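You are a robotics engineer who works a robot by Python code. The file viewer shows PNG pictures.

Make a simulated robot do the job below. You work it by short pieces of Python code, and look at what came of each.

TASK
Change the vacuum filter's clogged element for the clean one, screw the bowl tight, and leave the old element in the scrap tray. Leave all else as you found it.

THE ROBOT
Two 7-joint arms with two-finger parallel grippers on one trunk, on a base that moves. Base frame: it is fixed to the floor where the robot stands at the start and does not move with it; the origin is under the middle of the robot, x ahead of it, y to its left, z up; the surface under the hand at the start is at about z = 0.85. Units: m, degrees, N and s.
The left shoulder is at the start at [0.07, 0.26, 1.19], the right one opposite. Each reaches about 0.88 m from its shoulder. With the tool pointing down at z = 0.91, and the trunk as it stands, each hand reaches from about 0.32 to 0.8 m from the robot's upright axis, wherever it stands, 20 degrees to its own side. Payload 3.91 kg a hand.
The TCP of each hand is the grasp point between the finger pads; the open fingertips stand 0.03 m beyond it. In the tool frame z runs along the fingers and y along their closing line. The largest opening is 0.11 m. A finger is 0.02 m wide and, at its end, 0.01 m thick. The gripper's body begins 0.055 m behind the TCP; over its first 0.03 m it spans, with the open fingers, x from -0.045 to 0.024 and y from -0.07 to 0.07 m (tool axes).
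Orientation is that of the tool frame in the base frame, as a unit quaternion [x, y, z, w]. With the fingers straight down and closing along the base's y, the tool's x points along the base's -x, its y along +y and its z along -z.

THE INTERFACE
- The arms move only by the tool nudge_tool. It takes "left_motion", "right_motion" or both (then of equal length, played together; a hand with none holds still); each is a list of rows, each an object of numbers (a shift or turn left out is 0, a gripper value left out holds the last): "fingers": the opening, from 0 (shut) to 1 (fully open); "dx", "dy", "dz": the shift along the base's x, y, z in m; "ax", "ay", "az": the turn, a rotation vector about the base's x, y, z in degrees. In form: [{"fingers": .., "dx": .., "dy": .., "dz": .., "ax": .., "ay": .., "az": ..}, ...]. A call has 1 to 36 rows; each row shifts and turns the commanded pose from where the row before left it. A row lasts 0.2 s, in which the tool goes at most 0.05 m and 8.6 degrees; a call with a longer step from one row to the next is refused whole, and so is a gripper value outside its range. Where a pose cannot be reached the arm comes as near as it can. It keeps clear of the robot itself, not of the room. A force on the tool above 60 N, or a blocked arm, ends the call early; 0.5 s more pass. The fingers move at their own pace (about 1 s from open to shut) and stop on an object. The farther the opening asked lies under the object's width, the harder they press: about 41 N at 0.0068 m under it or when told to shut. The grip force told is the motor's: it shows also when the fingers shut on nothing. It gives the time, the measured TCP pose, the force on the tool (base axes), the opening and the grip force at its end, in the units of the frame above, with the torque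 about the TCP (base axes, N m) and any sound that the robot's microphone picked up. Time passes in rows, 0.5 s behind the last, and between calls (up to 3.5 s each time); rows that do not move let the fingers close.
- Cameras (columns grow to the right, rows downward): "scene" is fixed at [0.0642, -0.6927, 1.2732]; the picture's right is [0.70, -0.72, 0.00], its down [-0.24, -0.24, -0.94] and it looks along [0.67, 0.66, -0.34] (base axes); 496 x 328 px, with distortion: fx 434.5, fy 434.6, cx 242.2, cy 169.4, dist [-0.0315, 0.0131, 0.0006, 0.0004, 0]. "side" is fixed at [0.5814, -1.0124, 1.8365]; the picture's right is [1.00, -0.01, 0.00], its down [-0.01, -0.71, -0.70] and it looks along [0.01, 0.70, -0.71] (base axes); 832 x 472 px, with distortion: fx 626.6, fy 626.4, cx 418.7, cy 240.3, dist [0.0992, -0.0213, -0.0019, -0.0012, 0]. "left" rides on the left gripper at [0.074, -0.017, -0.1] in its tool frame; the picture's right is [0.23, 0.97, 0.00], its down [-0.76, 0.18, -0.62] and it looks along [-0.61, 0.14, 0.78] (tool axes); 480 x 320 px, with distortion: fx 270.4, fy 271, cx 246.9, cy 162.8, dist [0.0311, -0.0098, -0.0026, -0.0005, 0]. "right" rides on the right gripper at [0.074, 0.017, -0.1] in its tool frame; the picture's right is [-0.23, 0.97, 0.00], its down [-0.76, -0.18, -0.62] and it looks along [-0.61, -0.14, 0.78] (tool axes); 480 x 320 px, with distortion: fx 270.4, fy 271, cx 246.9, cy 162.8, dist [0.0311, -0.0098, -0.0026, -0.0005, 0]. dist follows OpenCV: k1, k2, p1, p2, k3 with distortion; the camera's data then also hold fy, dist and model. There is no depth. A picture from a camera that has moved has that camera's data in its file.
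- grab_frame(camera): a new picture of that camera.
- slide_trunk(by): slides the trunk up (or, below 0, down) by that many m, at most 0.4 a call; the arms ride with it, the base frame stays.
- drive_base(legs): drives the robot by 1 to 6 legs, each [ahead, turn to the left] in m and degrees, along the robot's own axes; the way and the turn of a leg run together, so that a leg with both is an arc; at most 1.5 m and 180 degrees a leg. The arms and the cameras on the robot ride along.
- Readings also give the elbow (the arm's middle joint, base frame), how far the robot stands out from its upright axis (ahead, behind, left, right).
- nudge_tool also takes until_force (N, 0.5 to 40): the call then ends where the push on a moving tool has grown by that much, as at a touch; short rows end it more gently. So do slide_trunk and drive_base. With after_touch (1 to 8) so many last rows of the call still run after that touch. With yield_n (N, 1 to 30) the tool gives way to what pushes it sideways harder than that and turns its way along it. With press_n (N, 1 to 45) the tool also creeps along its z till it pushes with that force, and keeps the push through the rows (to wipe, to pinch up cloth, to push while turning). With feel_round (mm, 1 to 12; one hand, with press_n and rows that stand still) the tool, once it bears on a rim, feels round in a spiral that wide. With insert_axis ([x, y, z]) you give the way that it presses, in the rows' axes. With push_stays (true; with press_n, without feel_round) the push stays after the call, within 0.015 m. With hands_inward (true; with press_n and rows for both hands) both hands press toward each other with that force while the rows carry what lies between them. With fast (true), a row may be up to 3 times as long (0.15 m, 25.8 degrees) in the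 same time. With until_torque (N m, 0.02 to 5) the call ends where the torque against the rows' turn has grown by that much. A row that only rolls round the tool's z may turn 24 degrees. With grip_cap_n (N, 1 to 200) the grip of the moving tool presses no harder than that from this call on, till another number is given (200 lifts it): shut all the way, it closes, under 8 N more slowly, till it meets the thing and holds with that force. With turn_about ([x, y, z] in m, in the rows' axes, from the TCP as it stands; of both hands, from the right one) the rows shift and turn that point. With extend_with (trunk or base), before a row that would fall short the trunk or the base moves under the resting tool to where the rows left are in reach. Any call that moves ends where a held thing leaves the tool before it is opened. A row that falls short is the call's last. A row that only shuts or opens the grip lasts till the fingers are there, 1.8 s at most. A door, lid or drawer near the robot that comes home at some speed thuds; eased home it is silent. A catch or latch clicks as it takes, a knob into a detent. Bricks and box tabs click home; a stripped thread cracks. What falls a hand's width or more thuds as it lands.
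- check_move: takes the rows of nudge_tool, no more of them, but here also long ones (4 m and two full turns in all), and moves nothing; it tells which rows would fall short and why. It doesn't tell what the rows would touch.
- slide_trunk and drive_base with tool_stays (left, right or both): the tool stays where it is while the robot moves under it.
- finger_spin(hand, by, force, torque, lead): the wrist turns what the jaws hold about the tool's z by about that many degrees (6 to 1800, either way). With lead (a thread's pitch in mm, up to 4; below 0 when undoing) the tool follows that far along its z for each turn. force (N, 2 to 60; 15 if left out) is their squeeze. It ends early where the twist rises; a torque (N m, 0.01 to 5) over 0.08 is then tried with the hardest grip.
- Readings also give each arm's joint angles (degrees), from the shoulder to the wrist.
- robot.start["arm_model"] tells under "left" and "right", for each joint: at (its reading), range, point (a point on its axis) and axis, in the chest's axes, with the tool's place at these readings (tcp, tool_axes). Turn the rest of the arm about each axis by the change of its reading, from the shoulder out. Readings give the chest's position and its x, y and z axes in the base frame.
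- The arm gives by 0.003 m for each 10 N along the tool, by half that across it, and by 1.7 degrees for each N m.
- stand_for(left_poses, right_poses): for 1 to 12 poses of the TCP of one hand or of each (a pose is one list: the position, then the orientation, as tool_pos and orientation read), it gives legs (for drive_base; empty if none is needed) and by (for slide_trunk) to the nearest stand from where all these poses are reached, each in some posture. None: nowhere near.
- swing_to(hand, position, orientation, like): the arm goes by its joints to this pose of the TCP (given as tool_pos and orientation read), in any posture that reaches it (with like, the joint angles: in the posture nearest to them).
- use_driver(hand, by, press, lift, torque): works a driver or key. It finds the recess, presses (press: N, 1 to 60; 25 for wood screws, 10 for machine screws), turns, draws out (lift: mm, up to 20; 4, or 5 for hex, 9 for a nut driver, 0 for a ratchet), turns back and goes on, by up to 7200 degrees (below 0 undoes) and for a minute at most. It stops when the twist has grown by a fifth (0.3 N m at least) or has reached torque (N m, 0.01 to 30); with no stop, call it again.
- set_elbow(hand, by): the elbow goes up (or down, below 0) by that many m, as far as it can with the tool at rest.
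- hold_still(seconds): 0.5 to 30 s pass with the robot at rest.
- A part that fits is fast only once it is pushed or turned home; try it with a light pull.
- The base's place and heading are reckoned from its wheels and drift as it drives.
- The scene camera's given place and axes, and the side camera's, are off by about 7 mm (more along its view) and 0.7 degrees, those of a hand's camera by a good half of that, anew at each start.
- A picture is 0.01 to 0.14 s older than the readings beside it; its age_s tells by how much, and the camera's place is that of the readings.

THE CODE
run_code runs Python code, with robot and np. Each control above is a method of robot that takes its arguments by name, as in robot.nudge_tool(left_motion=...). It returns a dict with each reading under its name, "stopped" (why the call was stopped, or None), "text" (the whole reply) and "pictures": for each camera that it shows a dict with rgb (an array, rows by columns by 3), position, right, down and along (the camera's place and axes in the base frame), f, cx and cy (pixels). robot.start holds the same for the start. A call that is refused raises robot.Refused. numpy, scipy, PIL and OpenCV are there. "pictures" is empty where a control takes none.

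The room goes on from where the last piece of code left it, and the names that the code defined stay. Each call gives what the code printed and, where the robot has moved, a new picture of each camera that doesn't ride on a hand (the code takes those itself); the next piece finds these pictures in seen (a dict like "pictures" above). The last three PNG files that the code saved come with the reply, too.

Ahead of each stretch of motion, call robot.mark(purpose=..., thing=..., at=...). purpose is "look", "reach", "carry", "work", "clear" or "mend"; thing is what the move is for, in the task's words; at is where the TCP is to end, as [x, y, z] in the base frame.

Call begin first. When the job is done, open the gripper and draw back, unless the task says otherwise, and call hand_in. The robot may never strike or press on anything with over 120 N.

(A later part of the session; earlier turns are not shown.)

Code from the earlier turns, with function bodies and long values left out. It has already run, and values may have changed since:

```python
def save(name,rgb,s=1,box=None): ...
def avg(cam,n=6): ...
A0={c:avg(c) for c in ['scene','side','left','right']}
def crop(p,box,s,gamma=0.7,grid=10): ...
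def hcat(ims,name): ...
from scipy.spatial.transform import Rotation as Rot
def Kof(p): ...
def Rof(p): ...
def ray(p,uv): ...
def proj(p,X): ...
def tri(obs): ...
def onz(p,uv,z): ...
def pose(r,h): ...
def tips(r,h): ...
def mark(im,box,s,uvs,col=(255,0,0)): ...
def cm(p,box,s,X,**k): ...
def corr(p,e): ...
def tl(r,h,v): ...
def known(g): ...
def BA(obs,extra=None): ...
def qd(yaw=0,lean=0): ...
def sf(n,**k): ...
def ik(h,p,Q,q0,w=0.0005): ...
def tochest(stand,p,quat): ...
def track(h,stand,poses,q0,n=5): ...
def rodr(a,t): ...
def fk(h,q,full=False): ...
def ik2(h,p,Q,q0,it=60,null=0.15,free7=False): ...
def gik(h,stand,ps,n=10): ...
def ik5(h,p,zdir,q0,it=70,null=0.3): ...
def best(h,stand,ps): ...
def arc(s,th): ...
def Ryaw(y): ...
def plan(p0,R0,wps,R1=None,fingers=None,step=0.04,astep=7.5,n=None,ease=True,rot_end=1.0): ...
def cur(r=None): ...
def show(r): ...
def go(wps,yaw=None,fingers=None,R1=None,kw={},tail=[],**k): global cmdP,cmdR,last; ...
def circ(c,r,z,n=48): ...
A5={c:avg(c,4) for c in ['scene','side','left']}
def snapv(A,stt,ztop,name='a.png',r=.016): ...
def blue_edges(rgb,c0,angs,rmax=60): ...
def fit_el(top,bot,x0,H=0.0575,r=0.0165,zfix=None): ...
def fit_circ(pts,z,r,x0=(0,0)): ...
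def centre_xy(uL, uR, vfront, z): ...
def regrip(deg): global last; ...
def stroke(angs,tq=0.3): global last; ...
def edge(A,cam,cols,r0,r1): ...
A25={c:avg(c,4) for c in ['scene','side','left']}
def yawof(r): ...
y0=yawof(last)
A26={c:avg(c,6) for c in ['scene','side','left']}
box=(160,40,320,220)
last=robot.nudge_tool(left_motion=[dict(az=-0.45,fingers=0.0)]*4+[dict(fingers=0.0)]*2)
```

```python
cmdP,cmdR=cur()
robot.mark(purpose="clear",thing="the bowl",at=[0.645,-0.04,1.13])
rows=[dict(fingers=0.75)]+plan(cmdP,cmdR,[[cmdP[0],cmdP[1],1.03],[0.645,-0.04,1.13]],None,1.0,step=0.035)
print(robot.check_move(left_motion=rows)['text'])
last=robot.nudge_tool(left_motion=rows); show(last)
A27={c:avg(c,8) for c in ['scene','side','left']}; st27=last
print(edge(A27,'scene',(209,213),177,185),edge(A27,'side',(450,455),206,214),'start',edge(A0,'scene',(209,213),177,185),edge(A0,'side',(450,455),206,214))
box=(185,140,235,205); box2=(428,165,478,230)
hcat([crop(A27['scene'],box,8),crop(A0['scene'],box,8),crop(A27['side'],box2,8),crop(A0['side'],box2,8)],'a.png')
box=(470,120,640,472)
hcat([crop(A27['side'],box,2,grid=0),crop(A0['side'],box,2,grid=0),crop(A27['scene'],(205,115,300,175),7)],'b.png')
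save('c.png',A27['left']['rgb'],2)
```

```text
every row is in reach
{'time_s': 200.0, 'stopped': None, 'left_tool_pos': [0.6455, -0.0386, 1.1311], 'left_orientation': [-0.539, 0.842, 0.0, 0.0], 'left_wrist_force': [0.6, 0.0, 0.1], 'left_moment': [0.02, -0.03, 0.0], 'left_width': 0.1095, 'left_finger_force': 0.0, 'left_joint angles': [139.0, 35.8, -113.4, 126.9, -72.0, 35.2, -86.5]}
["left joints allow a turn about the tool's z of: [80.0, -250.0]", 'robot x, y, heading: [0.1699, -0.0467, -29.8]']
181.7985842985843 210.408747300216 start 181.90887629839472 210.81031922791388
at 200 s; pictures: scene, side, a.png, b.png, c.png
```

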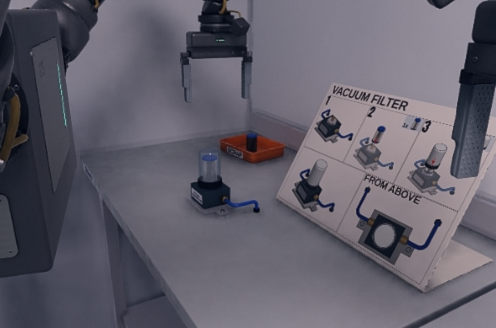

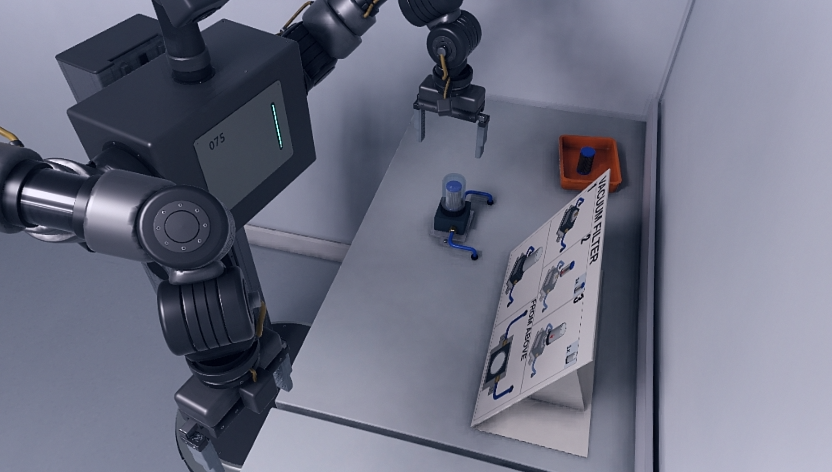

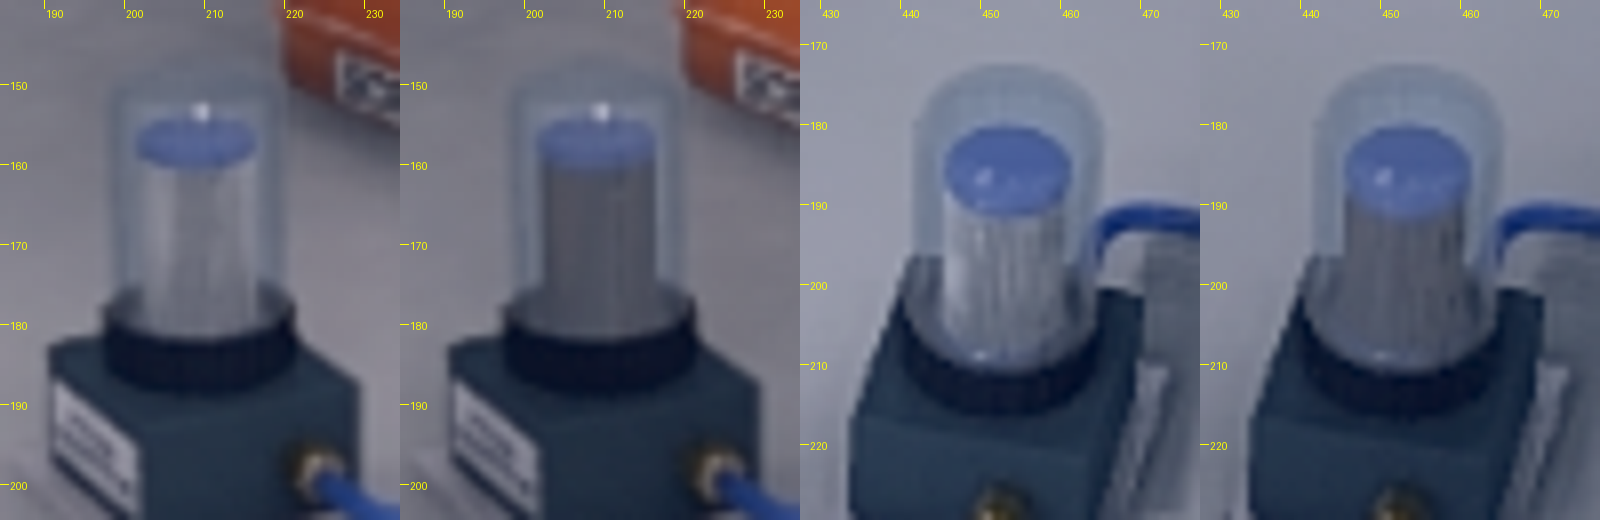

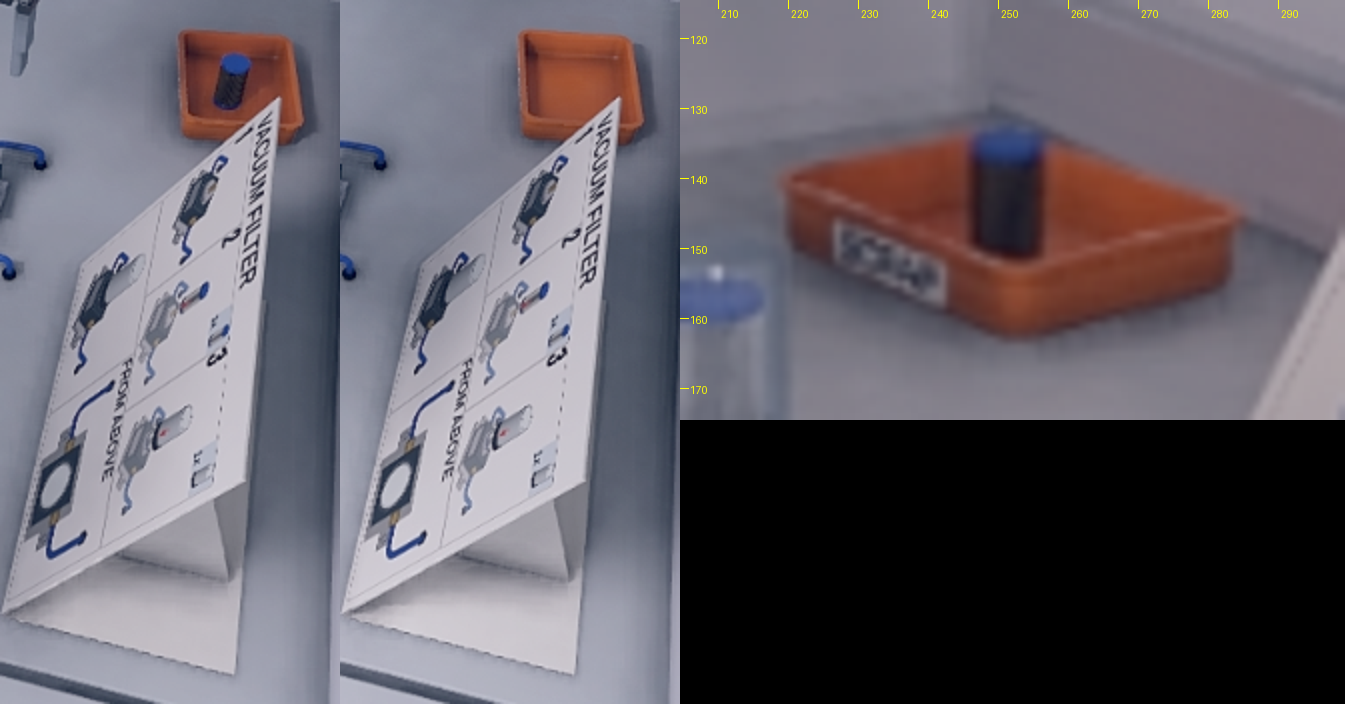

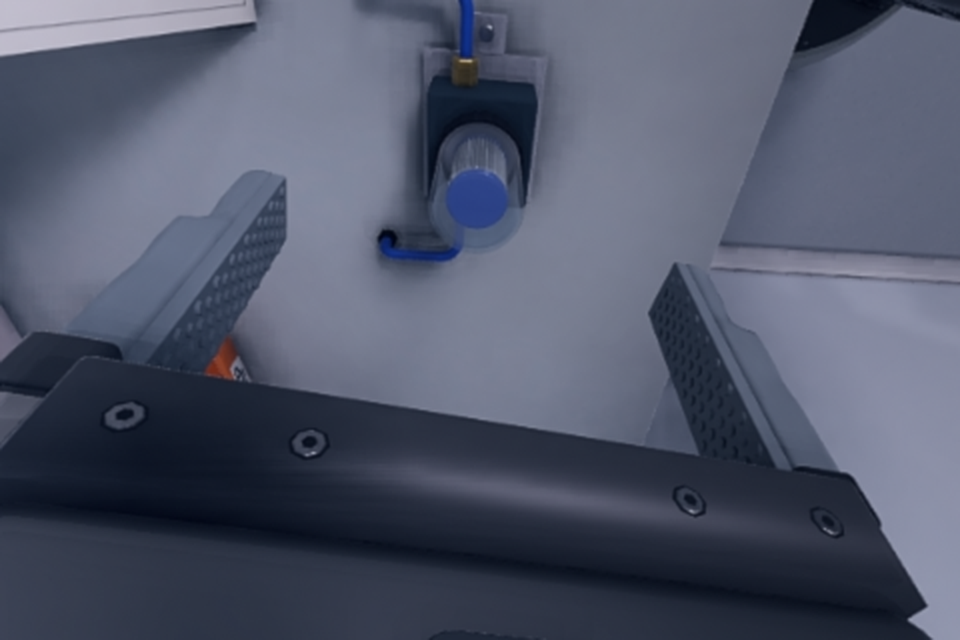

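```python
for n,A in [('start',A0),('end',A27),('-960',A5)]:
    print(n,'side top',round(edge(A,'side',(450,457),168,177),2),'side collar bottom',round(edge(A,'side',(450,456),212,220),2),'scene collar bottom',round(edge(A,'scene',(206,213),184,192),2))
```

```text
start side top 172.64 side collar bottom 217.08 scene collar bottom 189.4
end side top 172.78 side collar bottom 216.9 scene collar bottom 189.28
-960 side top 173.86 side collar bottom 215.94 scene collar bottom 187.85
at 200 s; pictures: none, as the robot has not moved
```

Request:
hand_in()

```text
Handed in.
```

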